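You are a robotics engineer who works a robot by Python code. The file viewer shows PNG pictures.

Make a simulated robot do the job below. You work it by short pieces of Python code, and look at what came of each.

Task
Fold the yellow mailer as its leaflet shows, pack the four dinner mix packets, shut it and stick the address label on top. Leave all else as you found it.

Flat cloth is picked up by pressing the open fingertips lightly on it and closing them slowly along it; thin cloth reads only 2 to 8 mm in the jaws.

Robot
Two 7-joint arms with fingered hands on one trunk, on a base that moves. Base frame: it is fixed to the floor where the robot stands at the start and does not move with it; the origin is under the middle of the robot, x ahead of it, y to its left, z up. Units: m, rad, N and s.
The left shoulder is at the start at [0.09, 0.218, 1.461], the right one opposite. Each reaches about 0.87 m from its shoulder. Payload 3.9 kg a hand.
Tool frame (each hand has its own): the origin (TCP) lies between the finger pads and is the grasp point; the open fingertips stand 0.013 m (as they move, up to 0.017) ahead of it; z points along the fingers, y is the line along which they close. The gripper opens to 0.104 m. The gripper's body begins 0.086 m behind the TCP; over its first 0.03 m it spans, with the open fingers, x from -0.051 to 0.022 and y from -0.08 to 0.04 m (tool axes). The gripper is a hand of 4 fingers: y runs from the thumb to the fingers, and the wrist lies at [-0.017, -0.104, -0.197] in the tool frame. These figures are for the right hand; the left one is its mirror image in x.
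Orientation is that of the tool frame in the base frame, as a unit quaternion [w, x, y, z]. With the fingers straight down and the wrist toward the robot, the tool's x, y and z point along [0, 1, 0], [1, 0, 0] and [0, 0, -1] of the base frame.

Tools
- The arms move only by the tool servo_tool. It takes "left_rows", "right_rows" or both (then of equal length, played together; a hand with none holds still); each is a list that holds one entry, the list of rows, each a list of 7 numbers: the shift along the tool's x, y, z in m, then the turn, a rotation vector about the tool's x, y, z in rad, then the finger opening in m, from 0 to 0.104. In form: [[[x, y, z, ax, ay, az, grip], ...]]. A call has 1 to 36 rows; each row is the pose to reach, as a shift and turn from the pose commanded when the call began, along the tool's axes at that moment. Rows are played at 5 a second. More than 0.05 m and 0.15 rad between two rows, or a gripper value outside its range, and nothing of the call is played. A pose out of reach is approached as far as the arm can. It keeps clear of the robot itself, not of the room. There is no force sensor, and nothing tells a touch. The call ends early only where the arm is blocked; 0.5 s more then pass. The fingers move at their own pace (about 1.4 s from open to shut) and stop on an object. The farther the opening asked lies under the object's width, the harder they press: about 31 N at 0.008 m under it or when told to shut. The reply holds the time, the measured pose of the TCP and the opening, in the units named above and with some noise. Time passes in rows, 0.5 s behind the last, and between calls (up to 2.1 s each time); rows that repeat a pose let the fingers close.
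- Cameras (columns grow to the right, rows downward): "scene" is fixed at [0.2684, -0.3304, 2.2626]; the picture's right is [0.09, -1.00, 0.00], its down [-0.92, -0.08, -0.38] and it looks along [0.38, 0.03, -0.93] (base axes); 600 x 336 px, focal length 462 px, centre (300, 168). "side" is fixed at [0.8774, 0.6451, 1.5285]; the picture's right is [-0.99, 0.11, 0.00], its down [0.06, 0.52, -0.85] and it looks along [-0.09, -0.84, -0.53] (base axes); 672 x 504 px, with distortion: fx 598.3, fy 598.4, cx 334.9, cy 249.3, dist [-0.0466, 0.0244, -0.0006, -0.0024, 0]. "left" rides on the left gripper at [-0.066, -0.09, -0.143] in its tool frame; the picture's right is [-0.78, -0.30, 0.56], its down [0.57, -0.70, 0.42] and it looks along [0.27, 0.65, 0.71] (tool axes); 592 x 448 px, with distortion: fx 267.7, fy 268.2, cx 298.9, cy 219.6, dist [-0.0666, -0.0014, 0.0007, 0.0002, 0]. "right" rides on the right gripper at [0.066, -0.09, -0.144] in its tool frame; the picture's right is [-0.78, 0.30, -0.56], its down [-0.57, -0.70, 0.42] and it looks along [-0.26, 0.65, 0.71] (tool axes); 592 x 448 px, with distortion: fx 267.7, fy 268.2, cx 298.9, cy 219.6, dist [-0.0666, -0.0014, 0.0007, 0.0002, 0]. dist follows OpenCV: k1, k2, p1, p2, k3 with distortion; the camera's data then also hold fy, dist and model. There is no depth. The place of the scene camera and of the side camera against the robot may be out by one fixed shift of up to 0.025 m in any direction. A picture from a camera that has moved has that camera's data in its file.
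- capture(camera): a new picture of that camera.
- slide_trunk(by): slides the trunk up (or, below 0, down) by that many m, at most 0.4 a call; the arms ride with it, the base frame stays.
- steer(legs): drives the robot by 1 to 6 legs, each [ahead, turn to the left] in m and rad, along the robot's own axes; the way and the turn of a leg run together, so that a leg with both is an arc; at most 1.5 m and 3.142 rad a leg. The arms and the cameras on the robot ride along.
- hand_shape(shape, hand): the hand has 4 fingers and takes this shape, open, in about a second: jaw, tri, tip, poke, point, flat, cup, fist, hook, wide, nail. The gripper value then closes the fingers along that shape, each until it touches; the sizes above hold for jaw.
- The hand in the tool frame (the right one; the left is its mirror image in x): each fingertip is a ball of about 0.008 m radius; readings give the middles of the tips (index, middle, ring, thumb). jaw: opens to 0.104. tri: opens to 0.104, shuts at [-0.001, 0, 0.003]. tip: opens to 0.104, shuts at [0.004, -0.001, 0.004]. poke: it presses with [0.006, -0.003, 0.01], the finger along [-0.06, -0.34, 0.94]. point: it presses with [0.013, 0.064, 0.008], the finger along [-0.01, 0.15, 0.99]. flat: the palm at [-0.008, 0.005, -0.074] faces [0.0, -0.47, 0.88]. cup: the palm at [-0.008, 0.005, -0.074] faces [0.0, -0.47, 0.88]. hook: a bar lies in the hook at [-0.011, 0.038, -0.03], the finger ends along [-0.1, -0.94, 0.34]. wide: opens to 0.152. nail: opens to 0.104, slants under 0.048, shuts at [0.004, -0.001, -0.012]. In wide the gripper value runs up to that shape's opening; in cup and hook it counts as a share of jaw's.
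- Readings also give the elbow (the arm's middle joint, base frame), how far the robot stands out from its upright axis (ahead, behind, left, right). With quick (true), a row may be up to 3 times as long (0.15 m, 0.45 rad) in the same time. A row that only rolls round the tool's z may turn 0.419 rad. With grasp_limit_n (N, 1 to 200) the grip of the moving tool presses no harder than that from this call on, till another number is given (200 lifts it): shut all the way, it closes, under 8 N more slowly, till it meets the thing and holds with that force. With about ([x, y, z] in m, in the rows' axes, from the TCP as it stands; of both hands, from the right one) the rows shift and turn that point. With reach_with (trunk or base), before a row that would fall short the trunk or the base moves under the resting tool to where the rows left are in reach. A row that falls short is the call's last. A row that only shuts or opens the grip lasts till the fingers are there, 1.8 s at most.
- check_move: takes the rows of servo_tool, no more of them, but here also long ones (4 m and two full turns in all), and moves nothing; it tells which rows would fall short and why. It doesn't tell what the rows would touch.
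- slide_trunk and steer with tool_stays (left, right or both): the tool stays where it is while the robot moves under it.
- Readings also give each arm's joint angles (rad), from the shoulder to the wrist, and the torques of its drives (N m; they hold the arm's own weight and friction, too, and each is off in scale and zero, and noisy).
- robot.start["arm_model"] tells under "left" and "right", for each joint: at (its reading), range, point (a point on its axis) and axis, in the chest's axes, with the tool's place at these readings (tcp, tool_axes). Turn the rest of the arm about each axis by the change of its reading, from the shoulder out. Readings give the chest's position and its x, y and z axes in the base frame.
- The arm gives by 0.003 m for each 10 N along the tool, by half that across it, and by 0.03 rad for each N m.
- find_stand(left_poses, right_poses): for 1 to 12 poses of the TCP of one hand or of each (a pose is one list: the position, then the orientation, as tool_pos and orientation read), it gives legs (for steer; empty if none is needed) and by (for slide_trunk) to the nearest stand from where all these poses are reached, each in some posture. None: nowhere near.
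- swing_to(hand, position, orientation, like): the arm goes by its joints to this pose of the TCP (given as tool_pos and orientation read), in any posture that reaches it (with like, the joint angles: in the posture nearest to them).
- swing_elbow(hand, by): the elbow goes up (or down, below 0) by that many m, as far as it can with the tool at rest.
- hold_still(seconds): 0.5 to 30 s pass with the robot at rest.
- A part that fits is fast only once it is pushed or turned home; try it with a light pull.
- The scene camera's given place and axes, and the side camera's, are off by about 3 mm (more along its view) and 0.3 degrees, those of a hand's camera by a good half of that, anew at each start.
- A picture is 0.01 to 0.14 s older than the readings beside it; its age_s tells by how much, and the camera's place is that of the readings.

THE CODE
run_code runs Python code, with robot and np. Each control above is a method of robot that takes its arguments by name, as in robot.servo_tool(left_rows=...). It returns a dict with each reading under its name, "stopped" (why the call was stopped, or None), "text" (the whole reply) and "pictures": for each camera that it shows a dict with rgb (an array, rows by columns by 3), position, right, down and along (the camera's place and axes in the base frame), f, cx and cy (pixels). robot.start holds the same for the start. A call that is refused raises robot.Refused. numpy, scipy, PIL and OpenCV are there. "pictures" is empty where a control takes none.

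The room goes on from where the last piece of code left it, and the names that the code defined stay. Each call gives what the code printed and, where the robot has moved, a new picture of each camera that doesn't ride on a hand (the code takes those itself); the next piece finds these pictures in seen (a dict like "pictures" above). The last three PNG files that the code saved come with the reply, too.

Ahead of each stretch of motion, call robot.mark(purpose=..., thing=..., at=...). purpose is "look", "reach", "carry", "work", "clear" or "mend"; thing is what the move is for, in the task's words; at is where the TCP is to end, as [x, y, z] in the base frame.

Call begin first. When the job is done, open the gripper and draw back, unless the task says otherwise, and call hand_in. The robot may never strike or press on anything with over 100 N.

Request:
begin()

```text
The code runs in /workdir/runs/start0.
clock: 0.0
left_tool_pos: [0.6063, -0.0028, 1.1431]
left_orientation: [0.0, 0.707, 0.708, 0.0]
left_width: 0.1035
left_shape: jaw
left_fingertips: [[-0.0124, 0.0592, 0.0031], [0.0115, 0.0602, 0.0042], [0.0352, 0.0594, -0.0003], [-0.0001, -0.0597, 0.0005]]
left_joint angles: [1.459, 0.696, -1.503, 1.496, -2.18, 1.08, -1.82]
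left_joint torques: [19.57, 3.09, 7.15, -0.85, -0.01, -0.15, -0.05]
left_elbow: [0.3688, 0.3071, 1.4611]
right_tool_pos: [0.3012, -0.4068, 1.0671]
right_orientation: [0.0, 0.707, 0.707, 0.0]
right_width: 0.1036
right_shape: jaw
right_fingertips: [[0.0121, 0.059, 0.004], [-0.0112, 0.06, 0.0047], [-0.0351, 0.0588, -0.0001], [-0.0004, -0.0593, 0.001]]
right_joint angles: [-0.796, 0.314, 0.305, 2.456, 0.623, -1.091, -0.157]
right_joint torques: [-1.46, 5.57, 4.84, 6.36, -0.47, 0.82, -0.09]
right_elbow: [-0.1331, -0.2975, 1.2398]
trunk travel left (down, up): [-0.896, 0.044]
robot x, y, heading: [0.0, 0.0033, -0.002]
stands out: [0.684, 0.235, 0.38, 0.462]
chest position: [0.0003, -0.0006, 1.443]
chest axes: [[1.0, 0.0, -0.0001], [0.0, 1.0, 0.0001], [0.0001, -0.0001, 1.0]]
at 0 s; pictures: scene, side
```

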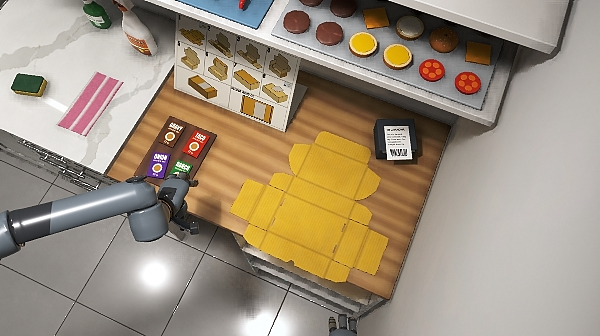

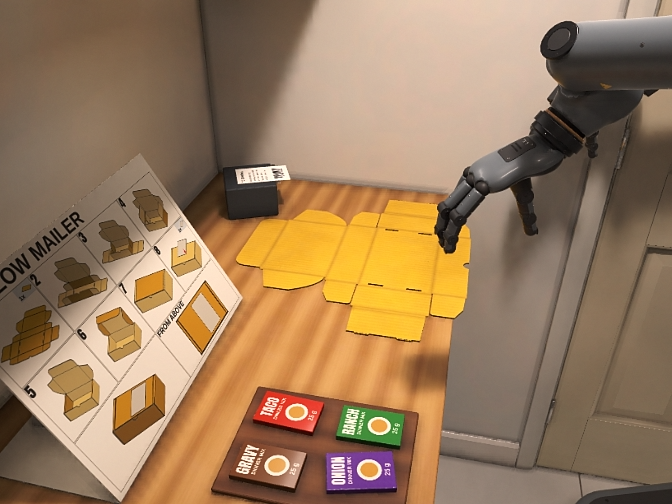

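```python
import numpy as np, cv2, json
from PIL import Image
print(robot.start.keys())
print(json.dumps(robot.start['arm_model'],default=lambda o:o.tolist()))
pics={}
for c in ['scene','side','left','right']:
    r=robot.capture(camera=c); p=r['pictures'][c]; pics[c]=p
    print(c,{k:v for k,v in p.items() if k!='rgb'})
def sv(p,name,s=2,crop=None):
    im=p['rgb'] if isinstance(p,dict) else p
    if crop: im=im[crop[1]:crop[3],crop[0]:crop[2]]
    Image.fromarray(cv2.resize(im,None,fx=s,fy=s,interpolation=cv2.INTER_CUBIC)).save(name)
sv(pics['left'],'left.png');sv(pics['right'],'right.png');sv(pics['side'],'leaf.png',4,(0,140,260,504))
```

```text
dict_keys(['stopped', 'text', 'clock', 'left_tool_pos', 'left_orientation', 'left_width', 'left_shape', 'left_fingertips', 'left_joint angles', 'left_joint torques', 'left_elbow', 'right_tool_pos', 'right_orientation', 'right_width', 'right_shape', 'right_fingertips', 'right_joint angles', 'right_joint torques', 'right_elbow', 'trunk travel left (down, up)', 'robot x, y, heading', 'stands out', 'chest position', 'chest axes', 'pictures', 'arm_model'])
{"left": {"at": [1.45997, 0.69604, -1.50238, 1.49592, -2.18027, 1.08001, -1.81968], "range": [[-1.15192, 2.96706], [-0.40143, 2.56563], [-2.56563, 2.56563], [0.03491, 2.51327], [-2.86234, 2.86234], [-2.00713, 2.00713], [-3.00197, 3.00197]], "point": [[0.0698, 0.1537, 0.0001], [0.0902, 0.2178, 0.0175], [0.1698, 0.2523, 0.019], [0.367, 0.3066, 0.0149], [0.4433, 0.2272, -0.0108], [0.5017, 0.014, -0.1037], [0.5348, 0.014, -0.1476]], "axis": [[0.0, -0.9554, -0.2954], [0.1105, -0.2936, 0.9495], [-0.917, -0.3986, -0.0166], [-0.084, 0.2335, -0.9687], [-0.4575, 0.8546, 0.2456], [0.7739, 0.2467, 0.5833], [-0.6018, -0.0002, 0.7986]], "slides": [false, false, false, false, false, false, false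], "tcp": [0.6061, -0.0028, -0.3002], "tool_axes": [[-0.0004, 1.0, 0.0], [1.0, 0.0004, 0.0], [0.0, 0.0, -1.0]]}, "right": {"at": [-0.79657, 0.31364, 0.30596, 2.45515, 0.62256, -1.09135, -0.15778], "range": [[-1.15192, 2.96706], [-0.40143, 2.56563], [-2.56563, 2.56563], [0.03491, 2.51327], [-2.86234, 2.86234], [-2.00713, 2.00713], [-3.00197, 3.00197]], "point": [[0.0698, -0.1534, 0.0001], [0.0551, -0.2211, 0.006], [-0.0069, -0.2402, -0.0516], [-0.1316, -0.2992, -0.2027], [-0.0231, -0.3298, -0.2107], [0.1957, -0.423, -0.1797], [0.2288, -0.423, -0.2236]], "axis": [[0.0, -0.9553, 0.2956], [-0.6993, 0.2113, 0.6829], [-0.7148, -0.2197, -0.6639], [-0.2013, -0.8445, 0.4963], [0.9774, -0.1395, 0.1591], [-0.1256, -0.9876, -0.0945], [0.6019, -0.0001, -0.7986]], "slides": [false, false, false, false, false, false, false], "tcp": [0.3002, -0.4062, -0.3762], "tool_axes": [[0.0001, 1.0, -0.0001], [1.0, -0.0001, 0.0001], [0.0001, -0.0001, -1.0]]}}
scene {'position': array([ 0.2684, -0.3304,  2.2626]), 'right': array([ 0.0851, -0.9964,  0.    ]), 'down': array([-0.9228, -0.0788, -0.3772]), 'along': array([ 0.3758,  0.0321, -0.9261]), 'f': 461.6, 'cx': 300.0, 'cy': 168.0, 'age_s': 0.098}
side {'position': array([0.8774, 0.6451, 1.5285]), 'right': array([-0.9941,  0.1081,  0.    ]), 'down': array([ 0.0571,  0.5249, -0.8492]), 'along': array([-0.0918, -0.8443, -0.528 ]), 'f': 598.3, 'cx': 334.9, 'cy': 249.3, 'fy': 598.4, 'dist': array([-0.0466,  0.0244, -0.0006, -0.0024,  0.    ]), 'model': 'radial', 'age_s': 0.046}
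left {'position': array([ 0.5157, -0.0693,  1.286 ]), 'right': array([-0.2968, -0.776 , -0.5564]), 'down': array([-0.7015,  0.5726, -0.4243]), 'along': array([ 0.648 ,  0.2644, -0.7143]), 'f': 267.7, 'cx': 298.9, 'cy': 219.6, 'fy': 268.2, 'dist': array([-0.0666, -0.0014,  0.0007,  0.0002,  0.    ]), 'model': 'radial', 'age_s': 0.022}
right {'position': array([ 0.2097, -0.3398,  1.2104]), 'right': array([ 0.2976, -0.776 ,  0.5561]), 'down': array([-0.7005, -0.5733, -0.4251]), 'along': array([ 0.6487, -0.2631, -0.7141]), 'f': 267.7, 'cx': 298.9, 'cy': 219.6, 'fy': 268.2, 'dist': array([-0.0666, -0.0014,  0.0007,  0.0002,  0.    ]), 'model': 'radial', 'age_s': 0.032}
at 0 s; pictures: left.png, right.png, leaf.png
```

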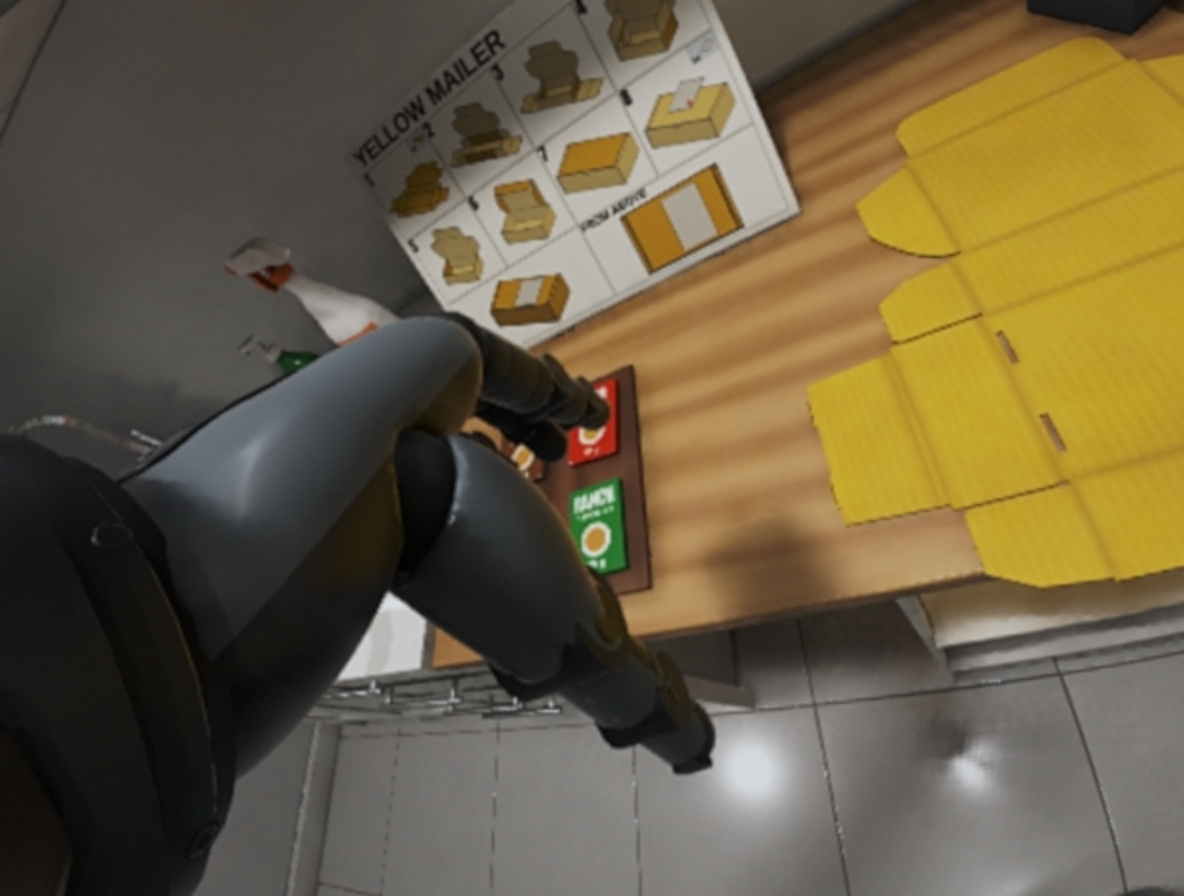

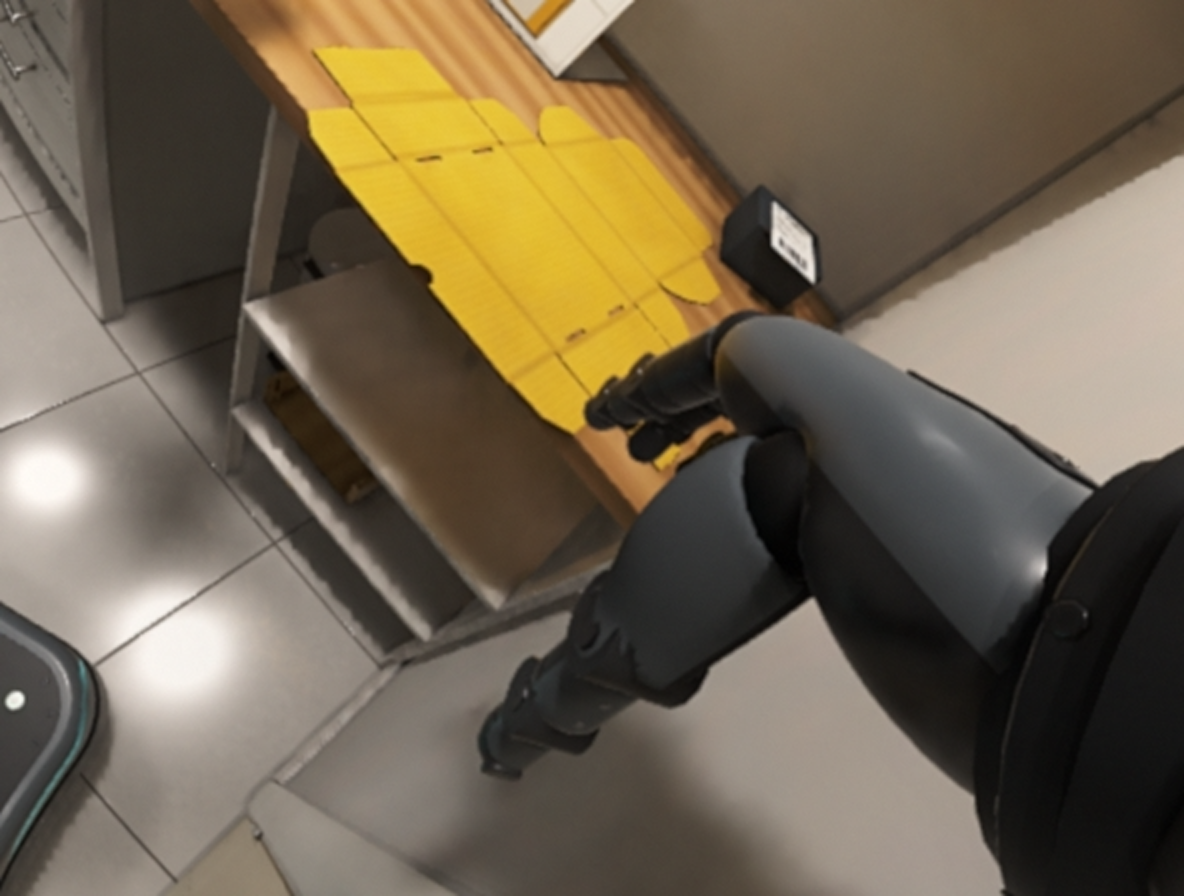

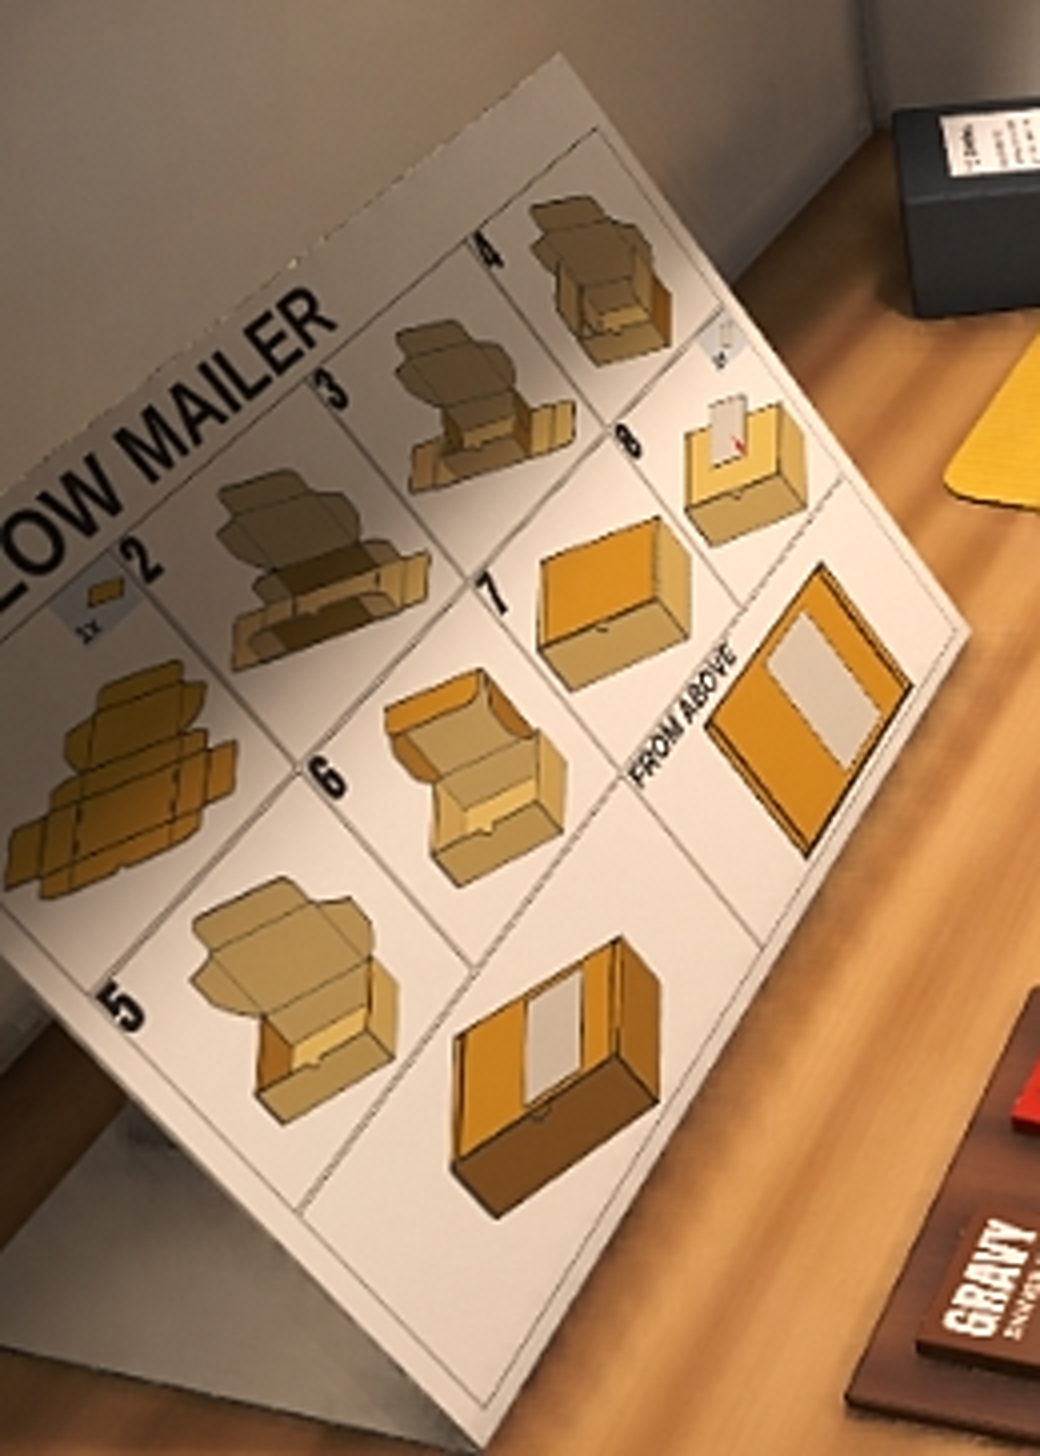

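```python
def cap(c,n=1):
    acc=None
    for i in range(n):
        p=robot.capture(camera=c)['pictures'][c]
        acc=p['rgb'].astype(np.float32) if acc is None else acc+p['rgb']
    p=dict(p); p['rgb']=np.clip(acc/n+0.5,0,255).astype(np.uint8); return p
import time
t=time.time()
P0={c:cap(c,6) for c in ['scene','side','left','right']}
print(time.time()-t, robot.capture(camera='scene')['clock'])
# rectify leaflet from side
src=np.float32([[140,153.5],[242.5,297.5],[120,502],[-75,300]])
# use inner grid corners instead
src=np.float32([[597/4,140+127/4],[845/4,140+475/4],[298/4,140+1213/4],[118/4,140+548/4]])
sv(P0['scene'],'scene.png',3,(110,0,470,336))
sv(P0['side'],'side.png',3,(200,150,500,504))
src=np.float32([[597/4,140+127/4],[943/4,140+622/4],[485/4,140+1408/4],[118/4,140+548/4]])
dst=np.float32([[1400,100],[1400,1100],[100,1100],[425,100]])
H=cv2.getPerspectiveTransform(src,dst)
Image.fromarray(cv2.warpPerspective(P0['side']['rgb'],H,(1500,1200),flags=cv2.INTER_CUBIC)).save('leaf.png')
```

```text
Traceback (most recent call last):
  File "code2", line 11, in <module>
    print(time.time()-t, robot.capture(camera='scene')['clock'])
                         ~~~~~~~~~~~~~~~~~~~~~~~~~~~~~^^^^^^^^^
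KeyError: 'clock'
at 0 s; pictures: none, as the robot has not moved
```

```python
print(robot.capture(camera='scene')['text'])
sv(P0['scene'],'scene.png',3,(110,0,470,336))
sv(P0['side'],'side.png',3,(200,150,500,504))
src=np.float32([[597/4,140+127/4],[943/4,140+622/4],[485/4,140+1408/4],[118/4,140+548/4]])
# homography by grid points
src=np.float32([[597/4,140+127/4],[943/4,140+622/4],[485/4,140+1408/4],[298/4,140+775/4]])
dst=np.float32([[1400,100],[1400,1100],[100,1100],[425,433]])
H=cv2.getPerspectiveTransform(src,dst)
Image.fromarray(cv2.warpPerspective(P0['side']['rgb'],H,(1500,1200),flags=cv2.INTER_CUBIC)).save('leaf.png')
```

```text
taken
at 0 s; pictures: scene.png, side.png, leaf.png
```

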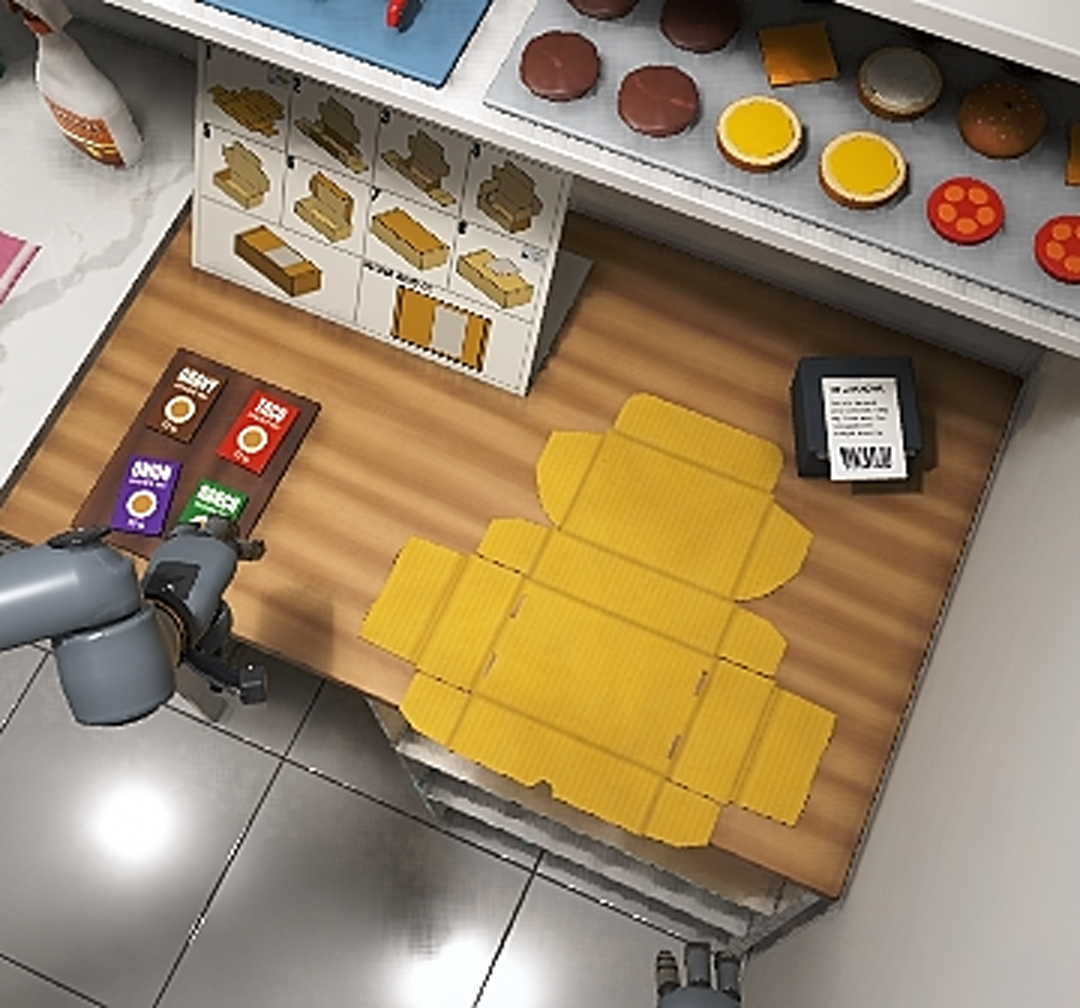

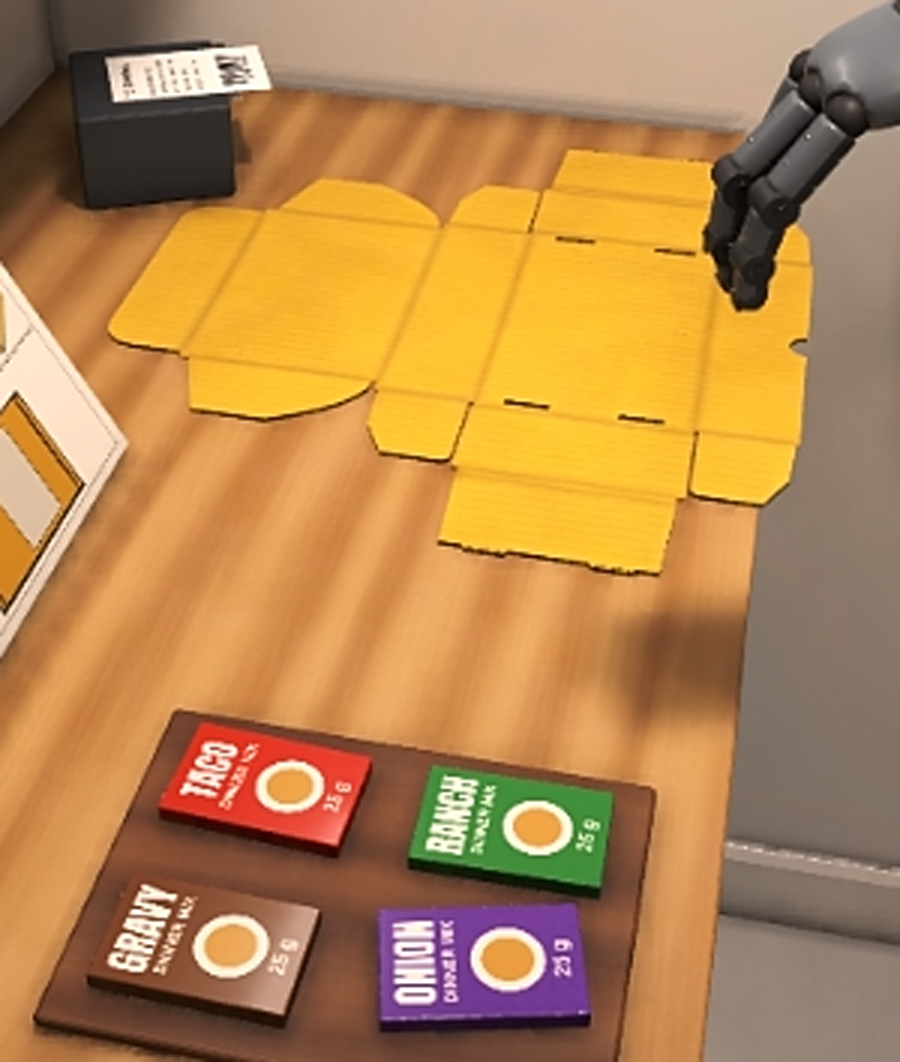

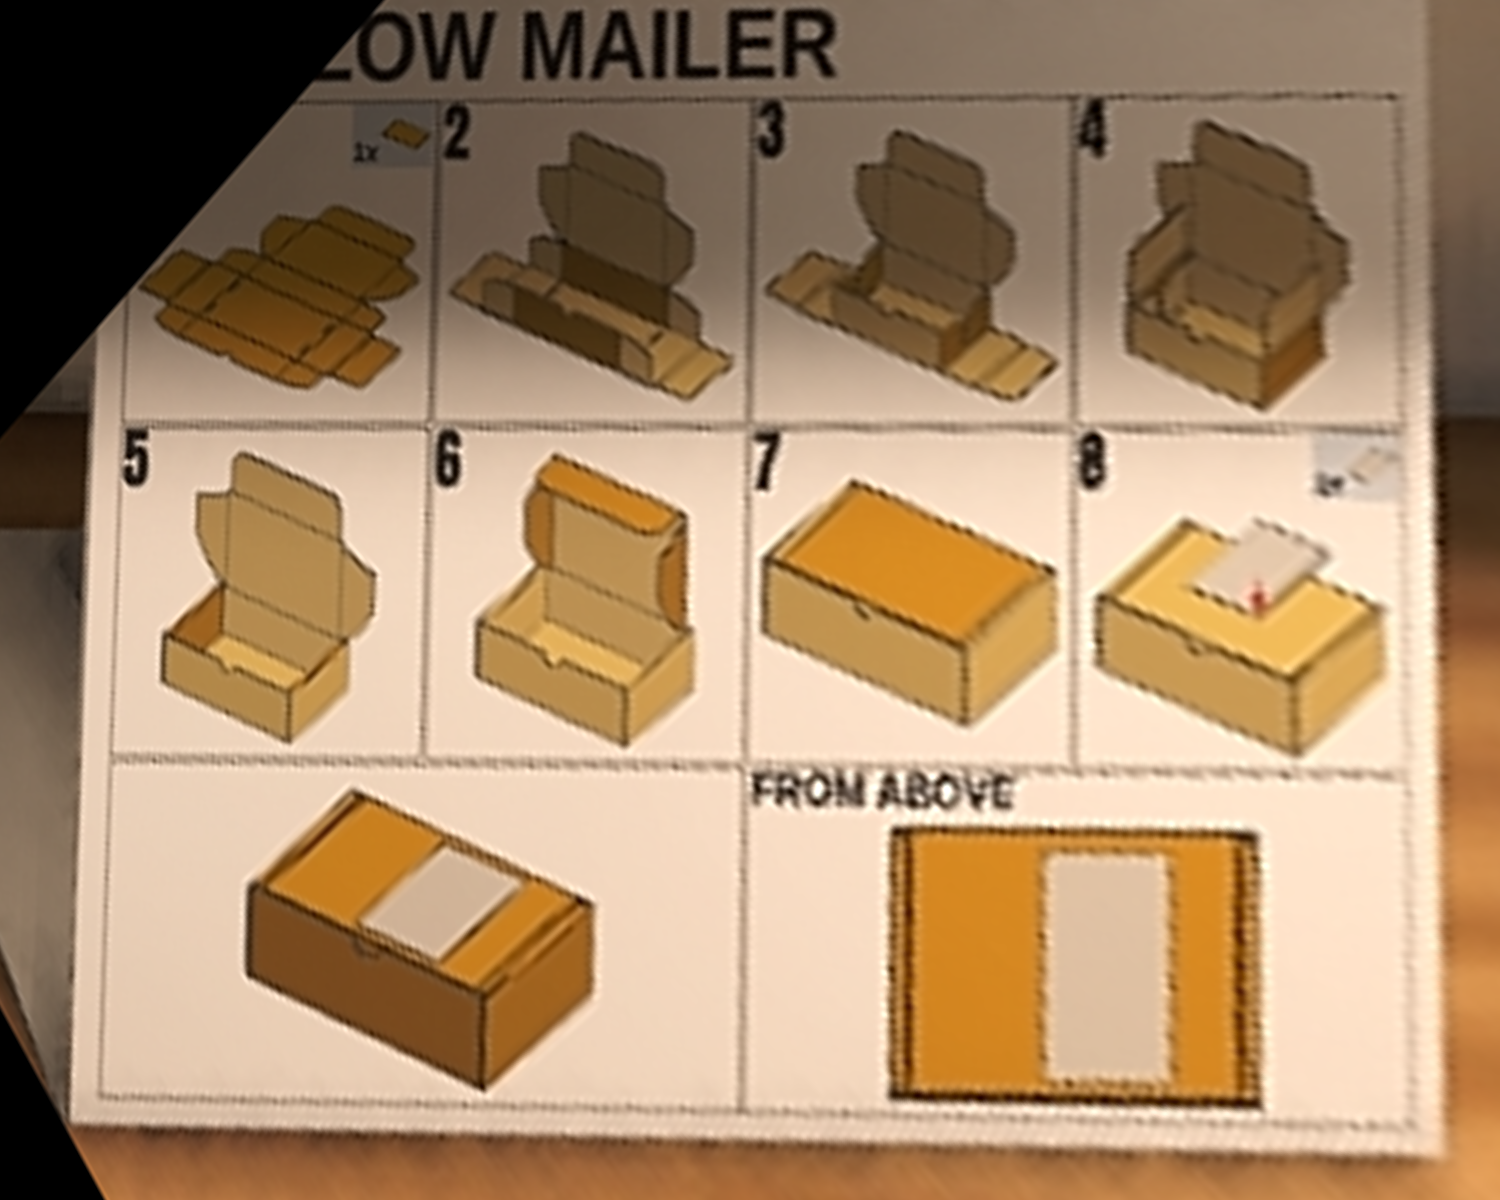

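```python
from scipy.spatial.transform import Rotation as Rot
from scipy.optimize import least_squares
def Kd(p):
    K=np.array([[p['f'],0,p['cx']],[0,p.get('fy',p['f']),p['cy']],[0,0,1.]])
    d=np.array(p.get('dist',np.zeros(5)),float); return K,d
def Rc(p):
    R=np.array([p['right'],p['down'],p['along']],float); u,s,v=np.linalg.svd(R); return u@v
def proj(p,X):
    X=np.atleast_2d(np.array(X,float)); K,d=Kd(p)
    Y=(X-p['position'])@Rc(p).T
    x=Y[:,0]/Y[:,2]; y=Y[:,1]/Y[:,2]; r2=x*x+y*y
    k=1+d[0]*r2+d[1]*r2*r2+d[4]*r2**3
    xd=x*k+2*d[2]*x*y+d[3]*(r2+2*x*x); yd=y*k+d[2]*(r2+2*y*y)+2*d[3]*x*y
    uv=np.stack([K[0,0]*xd+K[0,2],K[1,1]*yd+K[1,2]],1)
    uv[(Y[:,2]<=0.005)|(r2>3.5)]=-1e4
    return uv
def ray(p,uv):
    K,d=Kd(p)
    n=cv2.undistortPointsIter(np.array([[uv]],float),K,d,None,None,(3,50,1e-9))[0,0]
    v=Rc(p).T@np.array([n[0],n[1],1]); return v/np.linalg.norm(v)
def onz(p,uv,z):
    v=ray(p,uv); return p['position']+v*(z-p['position'][2])/v[2]
def tri(obs):
    A=np.zeros((3,3));b=np.zeros(3)
    for p,uv in obs:
        v=ray(p,uv);M=np.eye(3)-np.outer(v,v);A+=M;b+=M@p['position']
    X=np.linalg.solve(A,b)
    return X,[np.round(proj(p,X)[0]-uv,1) for p,uv in obs]
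def cu(x,y,s,ox=0,oy=0): return np.array([(x+.5)/s-.5+ox,(y+.5)/s-.5+oy])
sc=lambda x,y:cu(x,y,3,110,0); sd=lambda x,y:cu(x,y,3,200,150); hc=lambda x,y:cu(x,y,2)
pts={'slotLb':dict(scene=sc(518,606),side=sd(527,404),left=hc(1007,346),right=hc(483,150)),
'slotLf':dict(scene=sc(490,664),side=sd(641,419),left=hc(1053,432),right=hc(428,159)),
'slotRb':dict(scene=sc(701,683),side=sd(575,240),right=hc(616,310)),
'slotRf':dict(scene=sc(675,746),side=sd(675,251),right=hc(576,335)),
'inLb':dict(scene=sc(412,537),side=sd(439,543),left=hc(808,386),right=hc(417,50)),
'inLf':dict(scene=sc(361,636),side=sd(660,573),left=hc(846,524),right=hc(314,48)),
}
for k,o in pts.items():
    for cs in (['scene','side'],['left','right']):
        if all(c in o for c in cs): 
            X,e=tri([(P0[c],o[c]) for c in cs]); print(k,cs,X.round(4),e)
```

```text
slotLb ['scene', 'side'] [ 0.7064 -0.2381  0.8954] [array([ 0.1, -0.1]), array([0.2, 0.1])]
slotLb ['left', 'right'] [ 0.7019 -0.2277  0.9081] [array([-0.5,  2.2]), array([ 1.6, -0.2])]
slotLf ['scene', 'side'] [ 0.6414 -0.2155  0.8955] [array([-0.1,  0.2]), array([-0.3, -0.1])]
slotLf ['left', 'right'] [ 0.6368 -0.2051  0.9063] [array([-0.7,  2.7]), array([ 2. , -0.1])]
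slotRb ['scene', 'side'] [ 0.6403 -0.4308  0.8964] [array([ 0., -0.]), array([0.1, 0. ])]
slotRf ['scene', 'side'] [ 0.5737 -0.4082  0.8964] [array([ 0., -0.]), array([0., 0.])]
inLb ['scene', 'side'] [ 0.7751 -0.1183  0.8906] [array([ 0.1, -0.2]), array([0.4, 0.2])]
inLb ['left', 'right'] [ 0.7669 -0.1094  0.9094] [array([-0.4,  2.1]), array([ 1.7, -0.1])]
inLf ['scene', 'side'] [ 0.6607 -0.0797  0.8916] [array([-0.1,  0.2]), array([-0.3, -0.1])]
inLf ['left', 'right'] [ 0.6572 -0.0705  0.9083] [array([-0.5,  2. ]), array([1.8, 0.2])]
at 0 s; pictures: none, as the robot has not moved
```

```python
yaw=np.radians(-18.9); C0=np.array([0.636,-0.313,0.905])
def Rz(a): return Rot.from_euler('z',a).as_matrix()
def ortho(p,z,ur=(-0.2,0.45),vr=(-0.36,0.36),res=0.0005,C=None,yw=None,grid=0.05,name=None):
    C=C0 if C is None else C; yw=yaw if yw is None else yw
    us=np.arange(ur[1],ur[0],-res); vs=np.arange(vr[1],vr[0],-res)
    V,U=np.meshgrid(vs,us)
    X=np.stack([U.ravel(),V.ravel(),0*U.ravel()],1)@Rz(yw).T+np.array([C[0],C[1],z])
    uv=proj(p,X).astype(np.float32)
    im=cv2.remap(p['rgb'],uv[:,0].reshape(U.shape),uv[:,1].reshape(U.shape),cv2.INTER_CUBIC)
    im=np.ascontiguousarray(im)
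    if grid:
        for u in np.arange(np.ceil(ur[0]/grid),np.floor(ur[1]/grid)+1)*grid:
            for v in np.arange(np.ceil(vr[0]/grid),np.floor(vr[1]/grid)+1)*grid:
                cv2.drawMarker(im,(int(round((vr[1]-v)/res)),int(round((ur[1]-u)/res))),(0,80,255),cv2.MARKER_CROSS,7,1)
            cv2.putText(im,'%.2f'%u,(2,int((ur[1]-u)/res)),0,0.45,(0,255,255),1)
        for v in np.arange(np.ceil(vr[0]/grid),np.floor(vr[1]/grid)+1)*grid:
            cv2.putText(im,'%.2f'%v,(int((vr[1]-v)/res)-15,12),0,0.45,(0,255,255),1)
    if name: Image.fromarray(im).save(name)
    return im
Cf=np.array([0.6405,-0.3232,0.896])
ortho(P0['scene'],0.896,C=Cf,name='o1.png');ortho(P0['side'],0.896,C=Cf,name='o2.png');ortho(P0['left'],0.907,name='o3.png');
```

```text
at 0 s; pictures: o1.png, o2.png, o3.png
```

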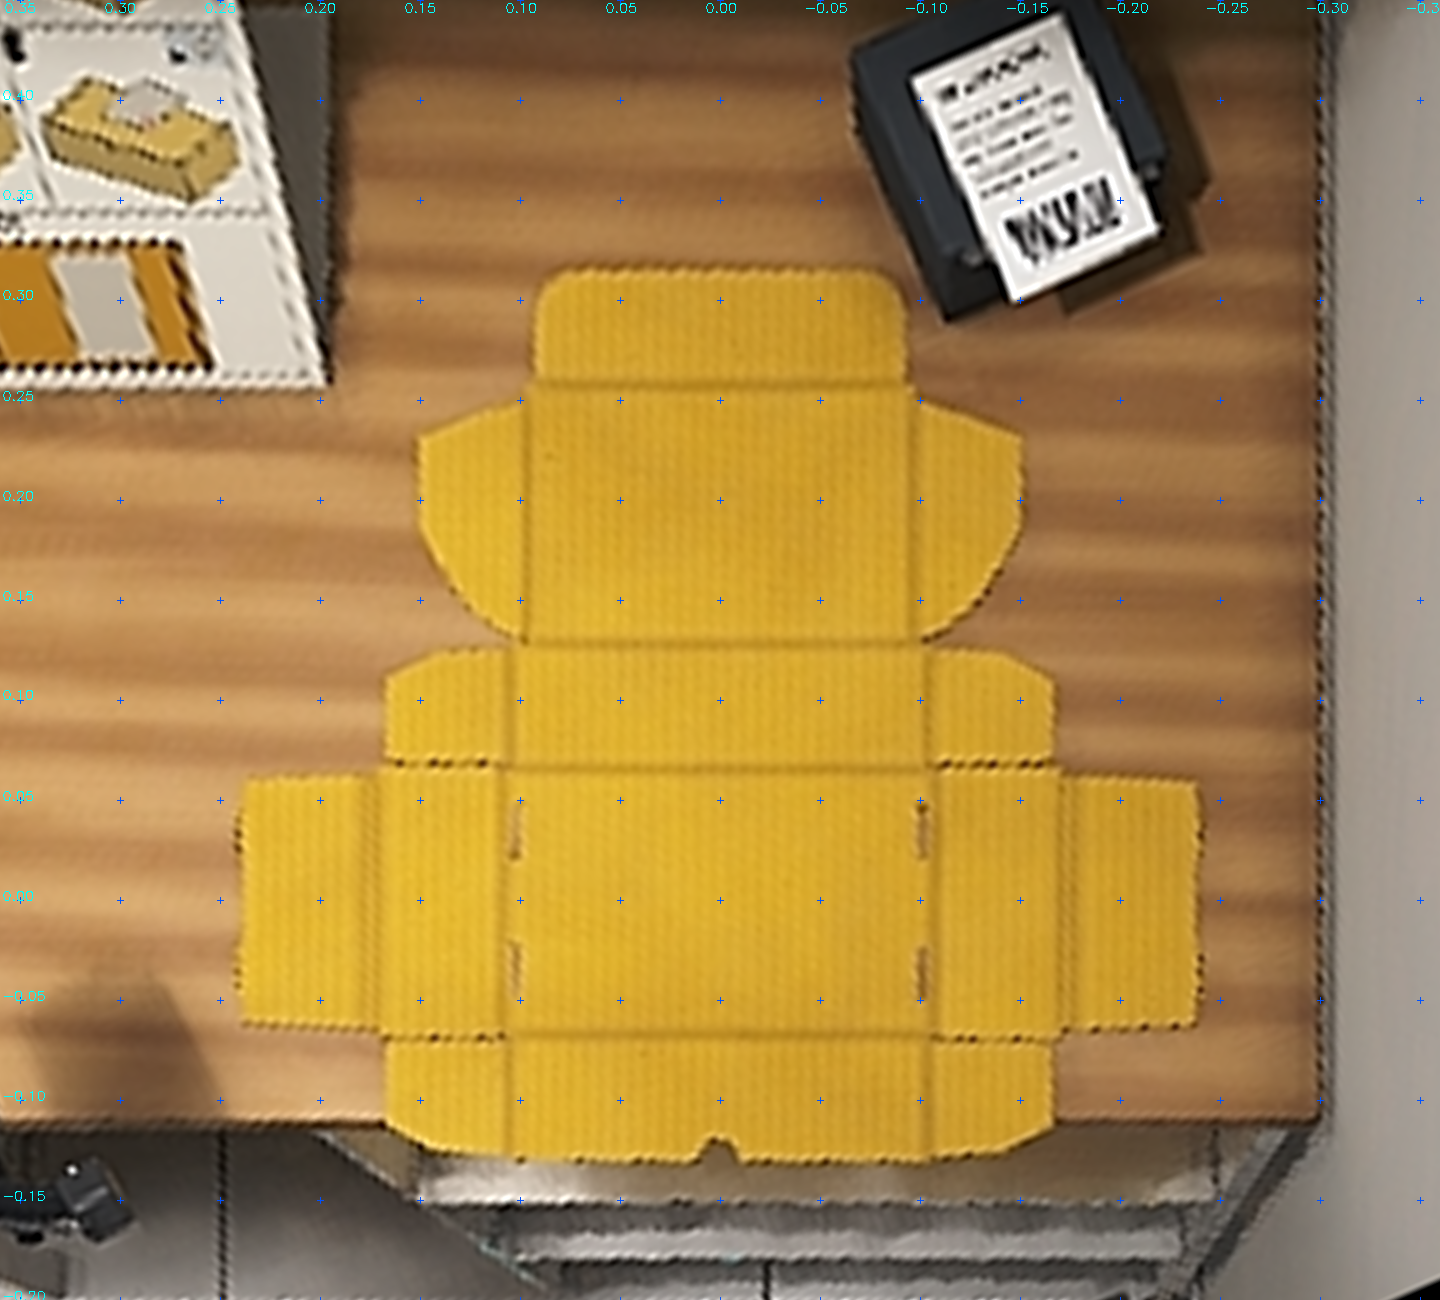

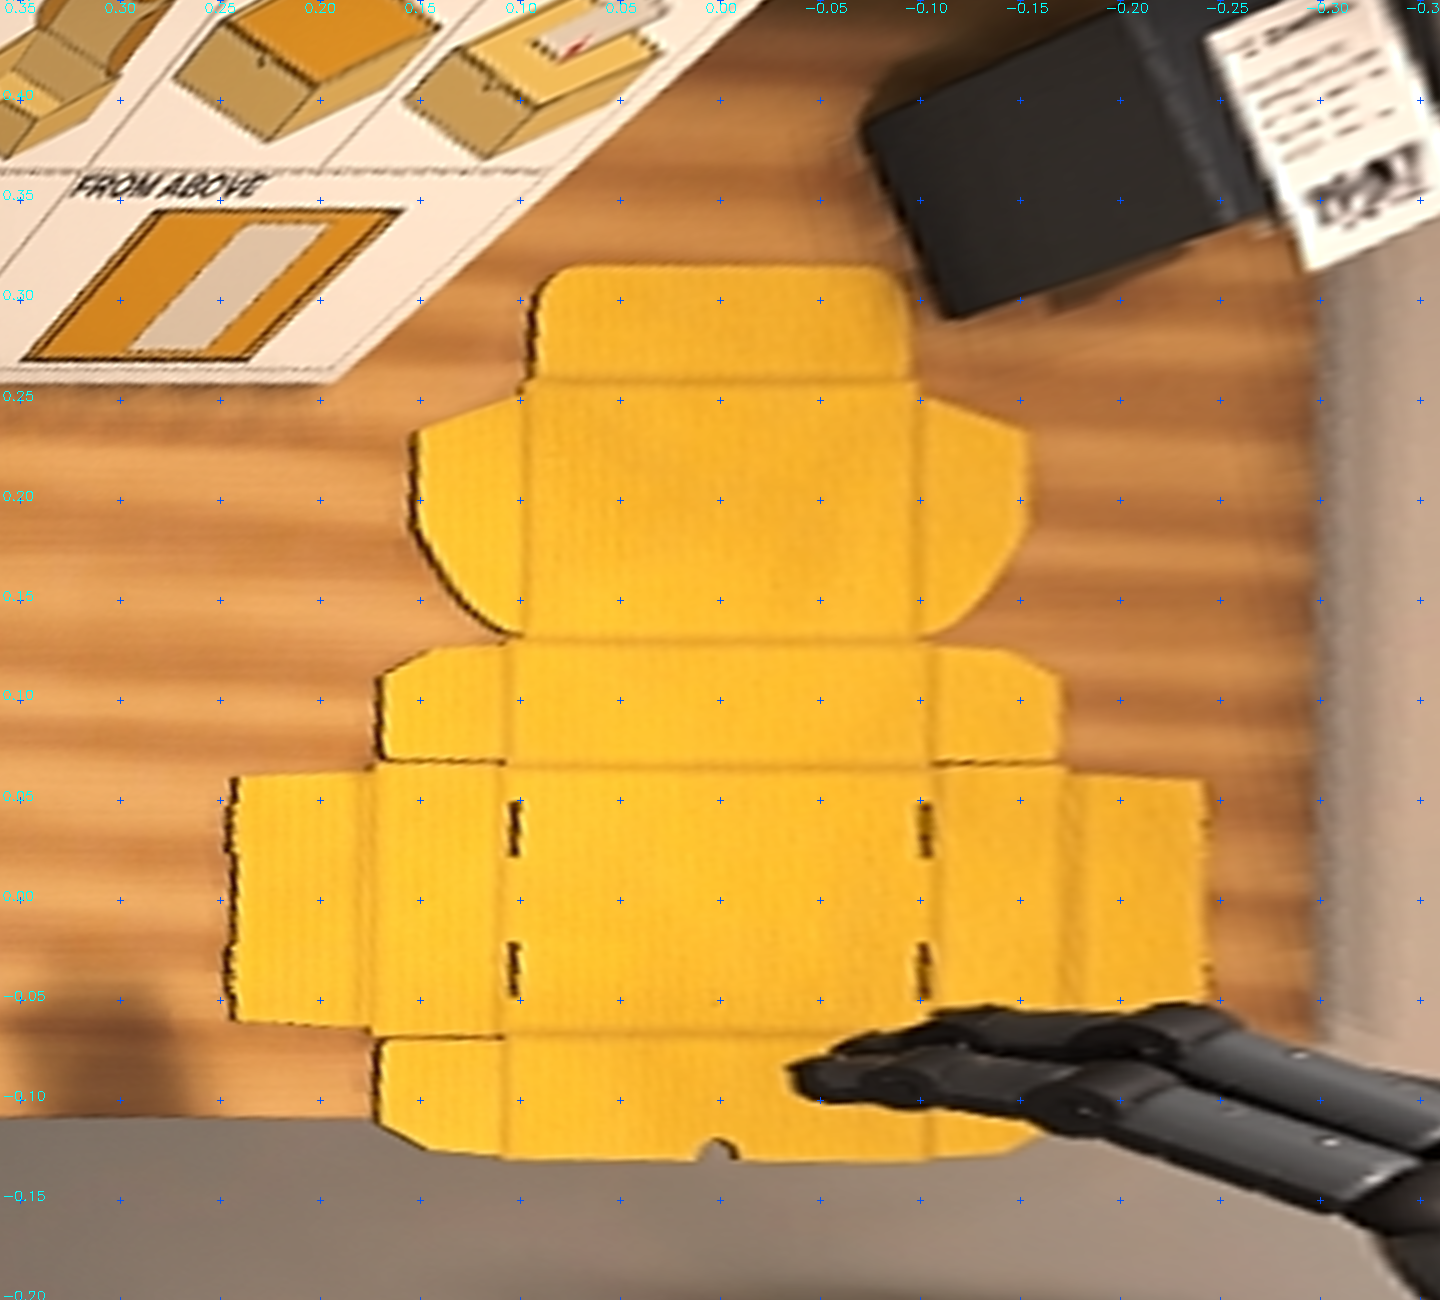

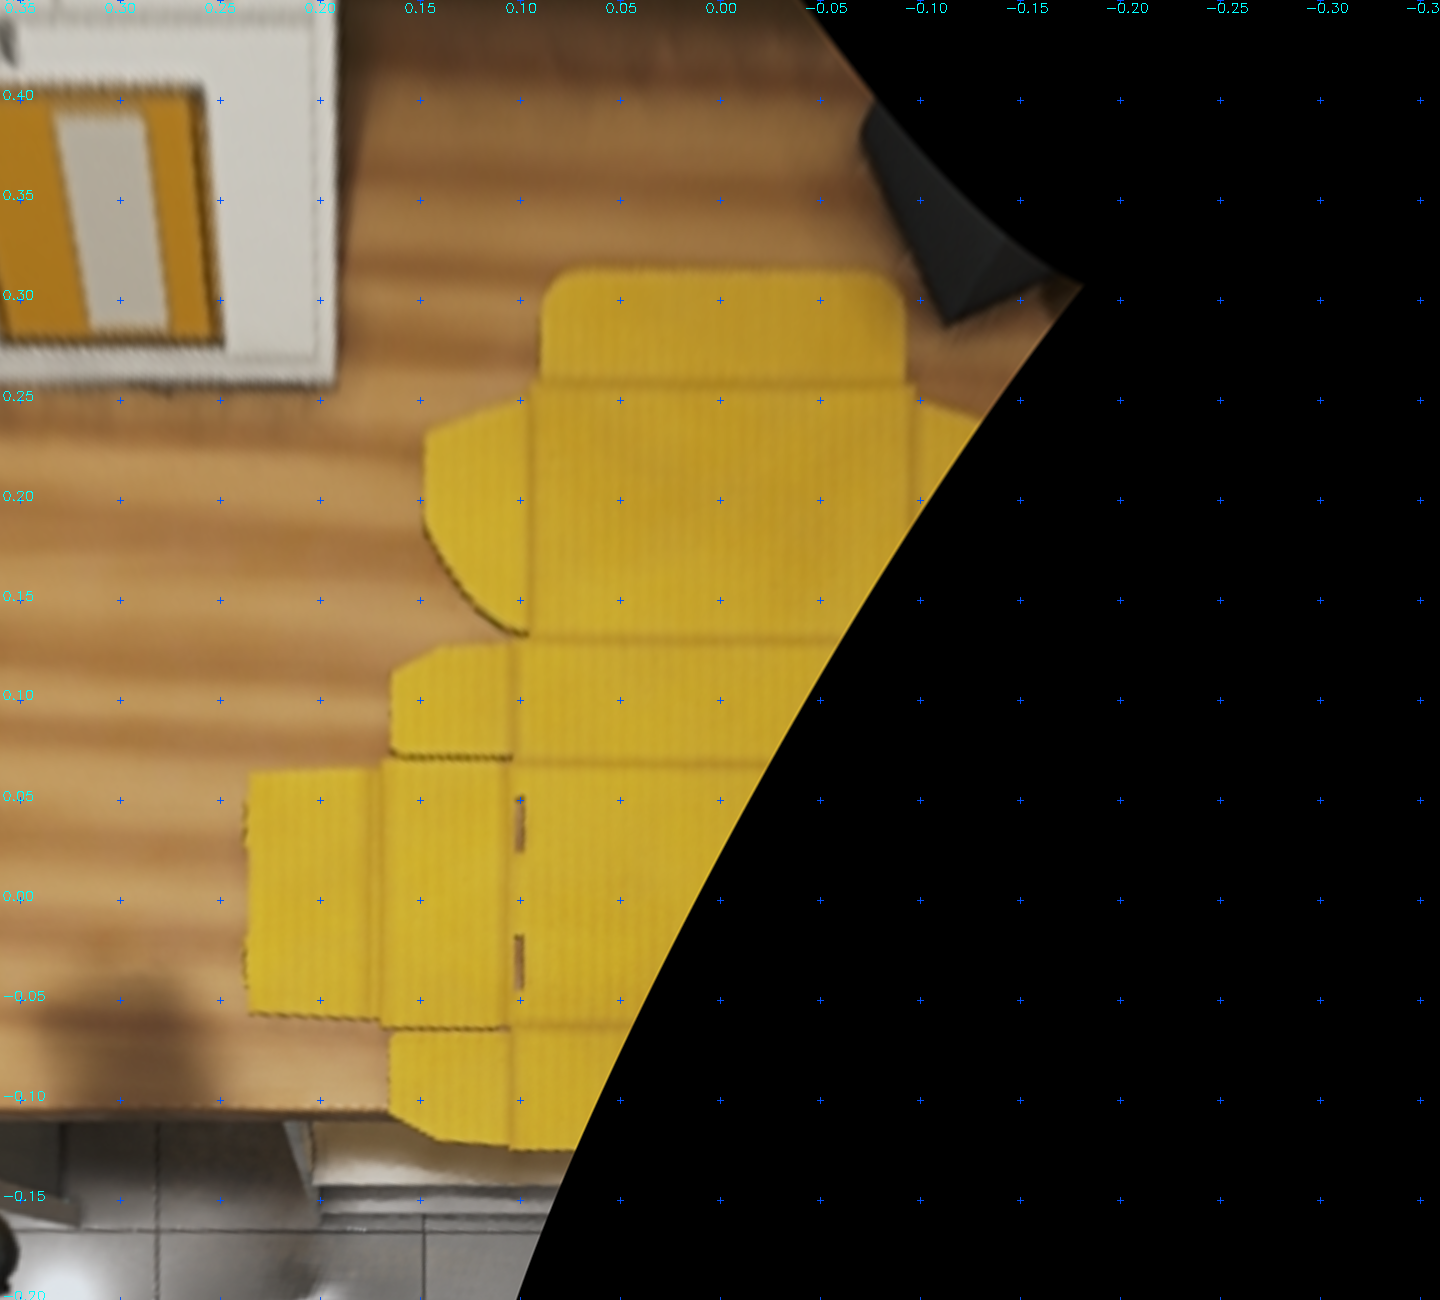

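```python
def cap(c,n=1):
    ps=[robot.capture(camera=c)['pictures'][c] for i in range(n)]
    p=dict(ps[0]); p['rgb']=np.clip(np.mean([q['rgb'].astype(np.float32) for q in ps],0)+0.5,0,255).astype(np.uint8)
    for k in ['position','right','down','along']: p[k]=np.mean([q[k] for q in ps],0)
    p['cam']=c; p['sd']=np.std([q['along'] for q in ps],0),np.std([q['position'] for q in ps],0)
    return p
P0={c:cap(c,8) for c in ['scene','side','left','right']}
for c in P0: print(c,P0[c]['sd'],P0[c]['position'])
ortho(P0['right'],0.907,name='o1.png');
S=robot.start
def q2R(q): return Rot.from_quat([q[1],q[2],q[3],q[0]]).as_matrix()
def R2q(R):
    q=Rot.from_matrix(R).as_quat(); return [q[3],q[0],q[1],q[2]]
def tipsW(s,h): return np.array(s[h+'_tool_pos'])+np.array(s[h+'_fingertips'])@q2R(s[h+'_orientation']).T
def overlay(p,pts,name,s=3,crop=None,rad=0.008,lines=None):
    im=p['rgb']; ox=oy=0
    if crop: im=im[crop[1]:crop[3],crop[0]:crop[2]]; ox,oy=crop[:2]
    im=cv2.resize(im,None,fx=s,fy=s,interpolation=cv2.INTER_CUBIC)
    f=lambda X:tuple(int(round(a*16)) for a in ((proj(p,X)[0]-[ox,oy]+.5)*s-.5))
    for X in pts:
        if proj(p,X)[0,0]<-5000: continue
        r=rad*p['f']/((np.array(X)-p['position'])@p['along'])*s
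        cv2.circle(im,f(X),int(r*16),(0,255,0),1,cv2.LINE_AA,4)
    for L in (lines or []):
        L=np.array(L)
        for a,b in zip(L[:-1],L[1:]):
            Q=[a+(b-a)*t for t in np.linspace(0,1,6)]
            if proj(p,Q).min()<-5000: continue
            for c,d in zip(Q[:-1],Q[1:]): cv2.line(im,f(c),f(d),(255,0,255),1,cv2.LINE_AA,4)
    if name: Image.fromarray(im).save(name)
    return im
sh=np.array([-0.0045,0.0102,0.011])
def shifted(p,sh): q=dict(p); q['position']=p['position']+sh; return q
overlay(shifted(P0['side'],sh),list(tipsW(S,'left'))+list(tipsW(S,'right')),'o2.png',6,(420,110,620,270));
overlay(shifted(P0['scene'],sh),list(tipsW(S,'left'))+list(tipsW(S,'right')),'o3.png',6,(140,160,380,336));
```

```text
scene (array([5.55111512e-17, 0.00000000e+00, 0.00000000e+00]), array([0.0000000e+00, 0.0000000e+00, 4.4408921e-16])) [ 0.2684 -0.3304  2.2626]
side (array([0.00000000e+00, 2.22044605e-16, 0.00000000e+00]), array([1.11022302e-16, 1.11022302e-16, 2.22044605e-16])) [0.8774 0.6451 1.5285]
left (array([0.00000000e+00, 0.00000000e+00, 1.11022302e-16]), array([1.11022302e-16, 1.38777878e-17, 2.22044605e-16])) [ 0.5157 -0.0693  1.286 ]
right (array([1.11022302e-16, 5.55111512e-17, 1.11022302e-16]), array([0.00000000e+00, 5.55111512e-17, 0.00000000e+00])) [ 0.2097 -0.3398  1.2104]
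at 0 s; pictures: o1.png, o2.png, o3.png
```

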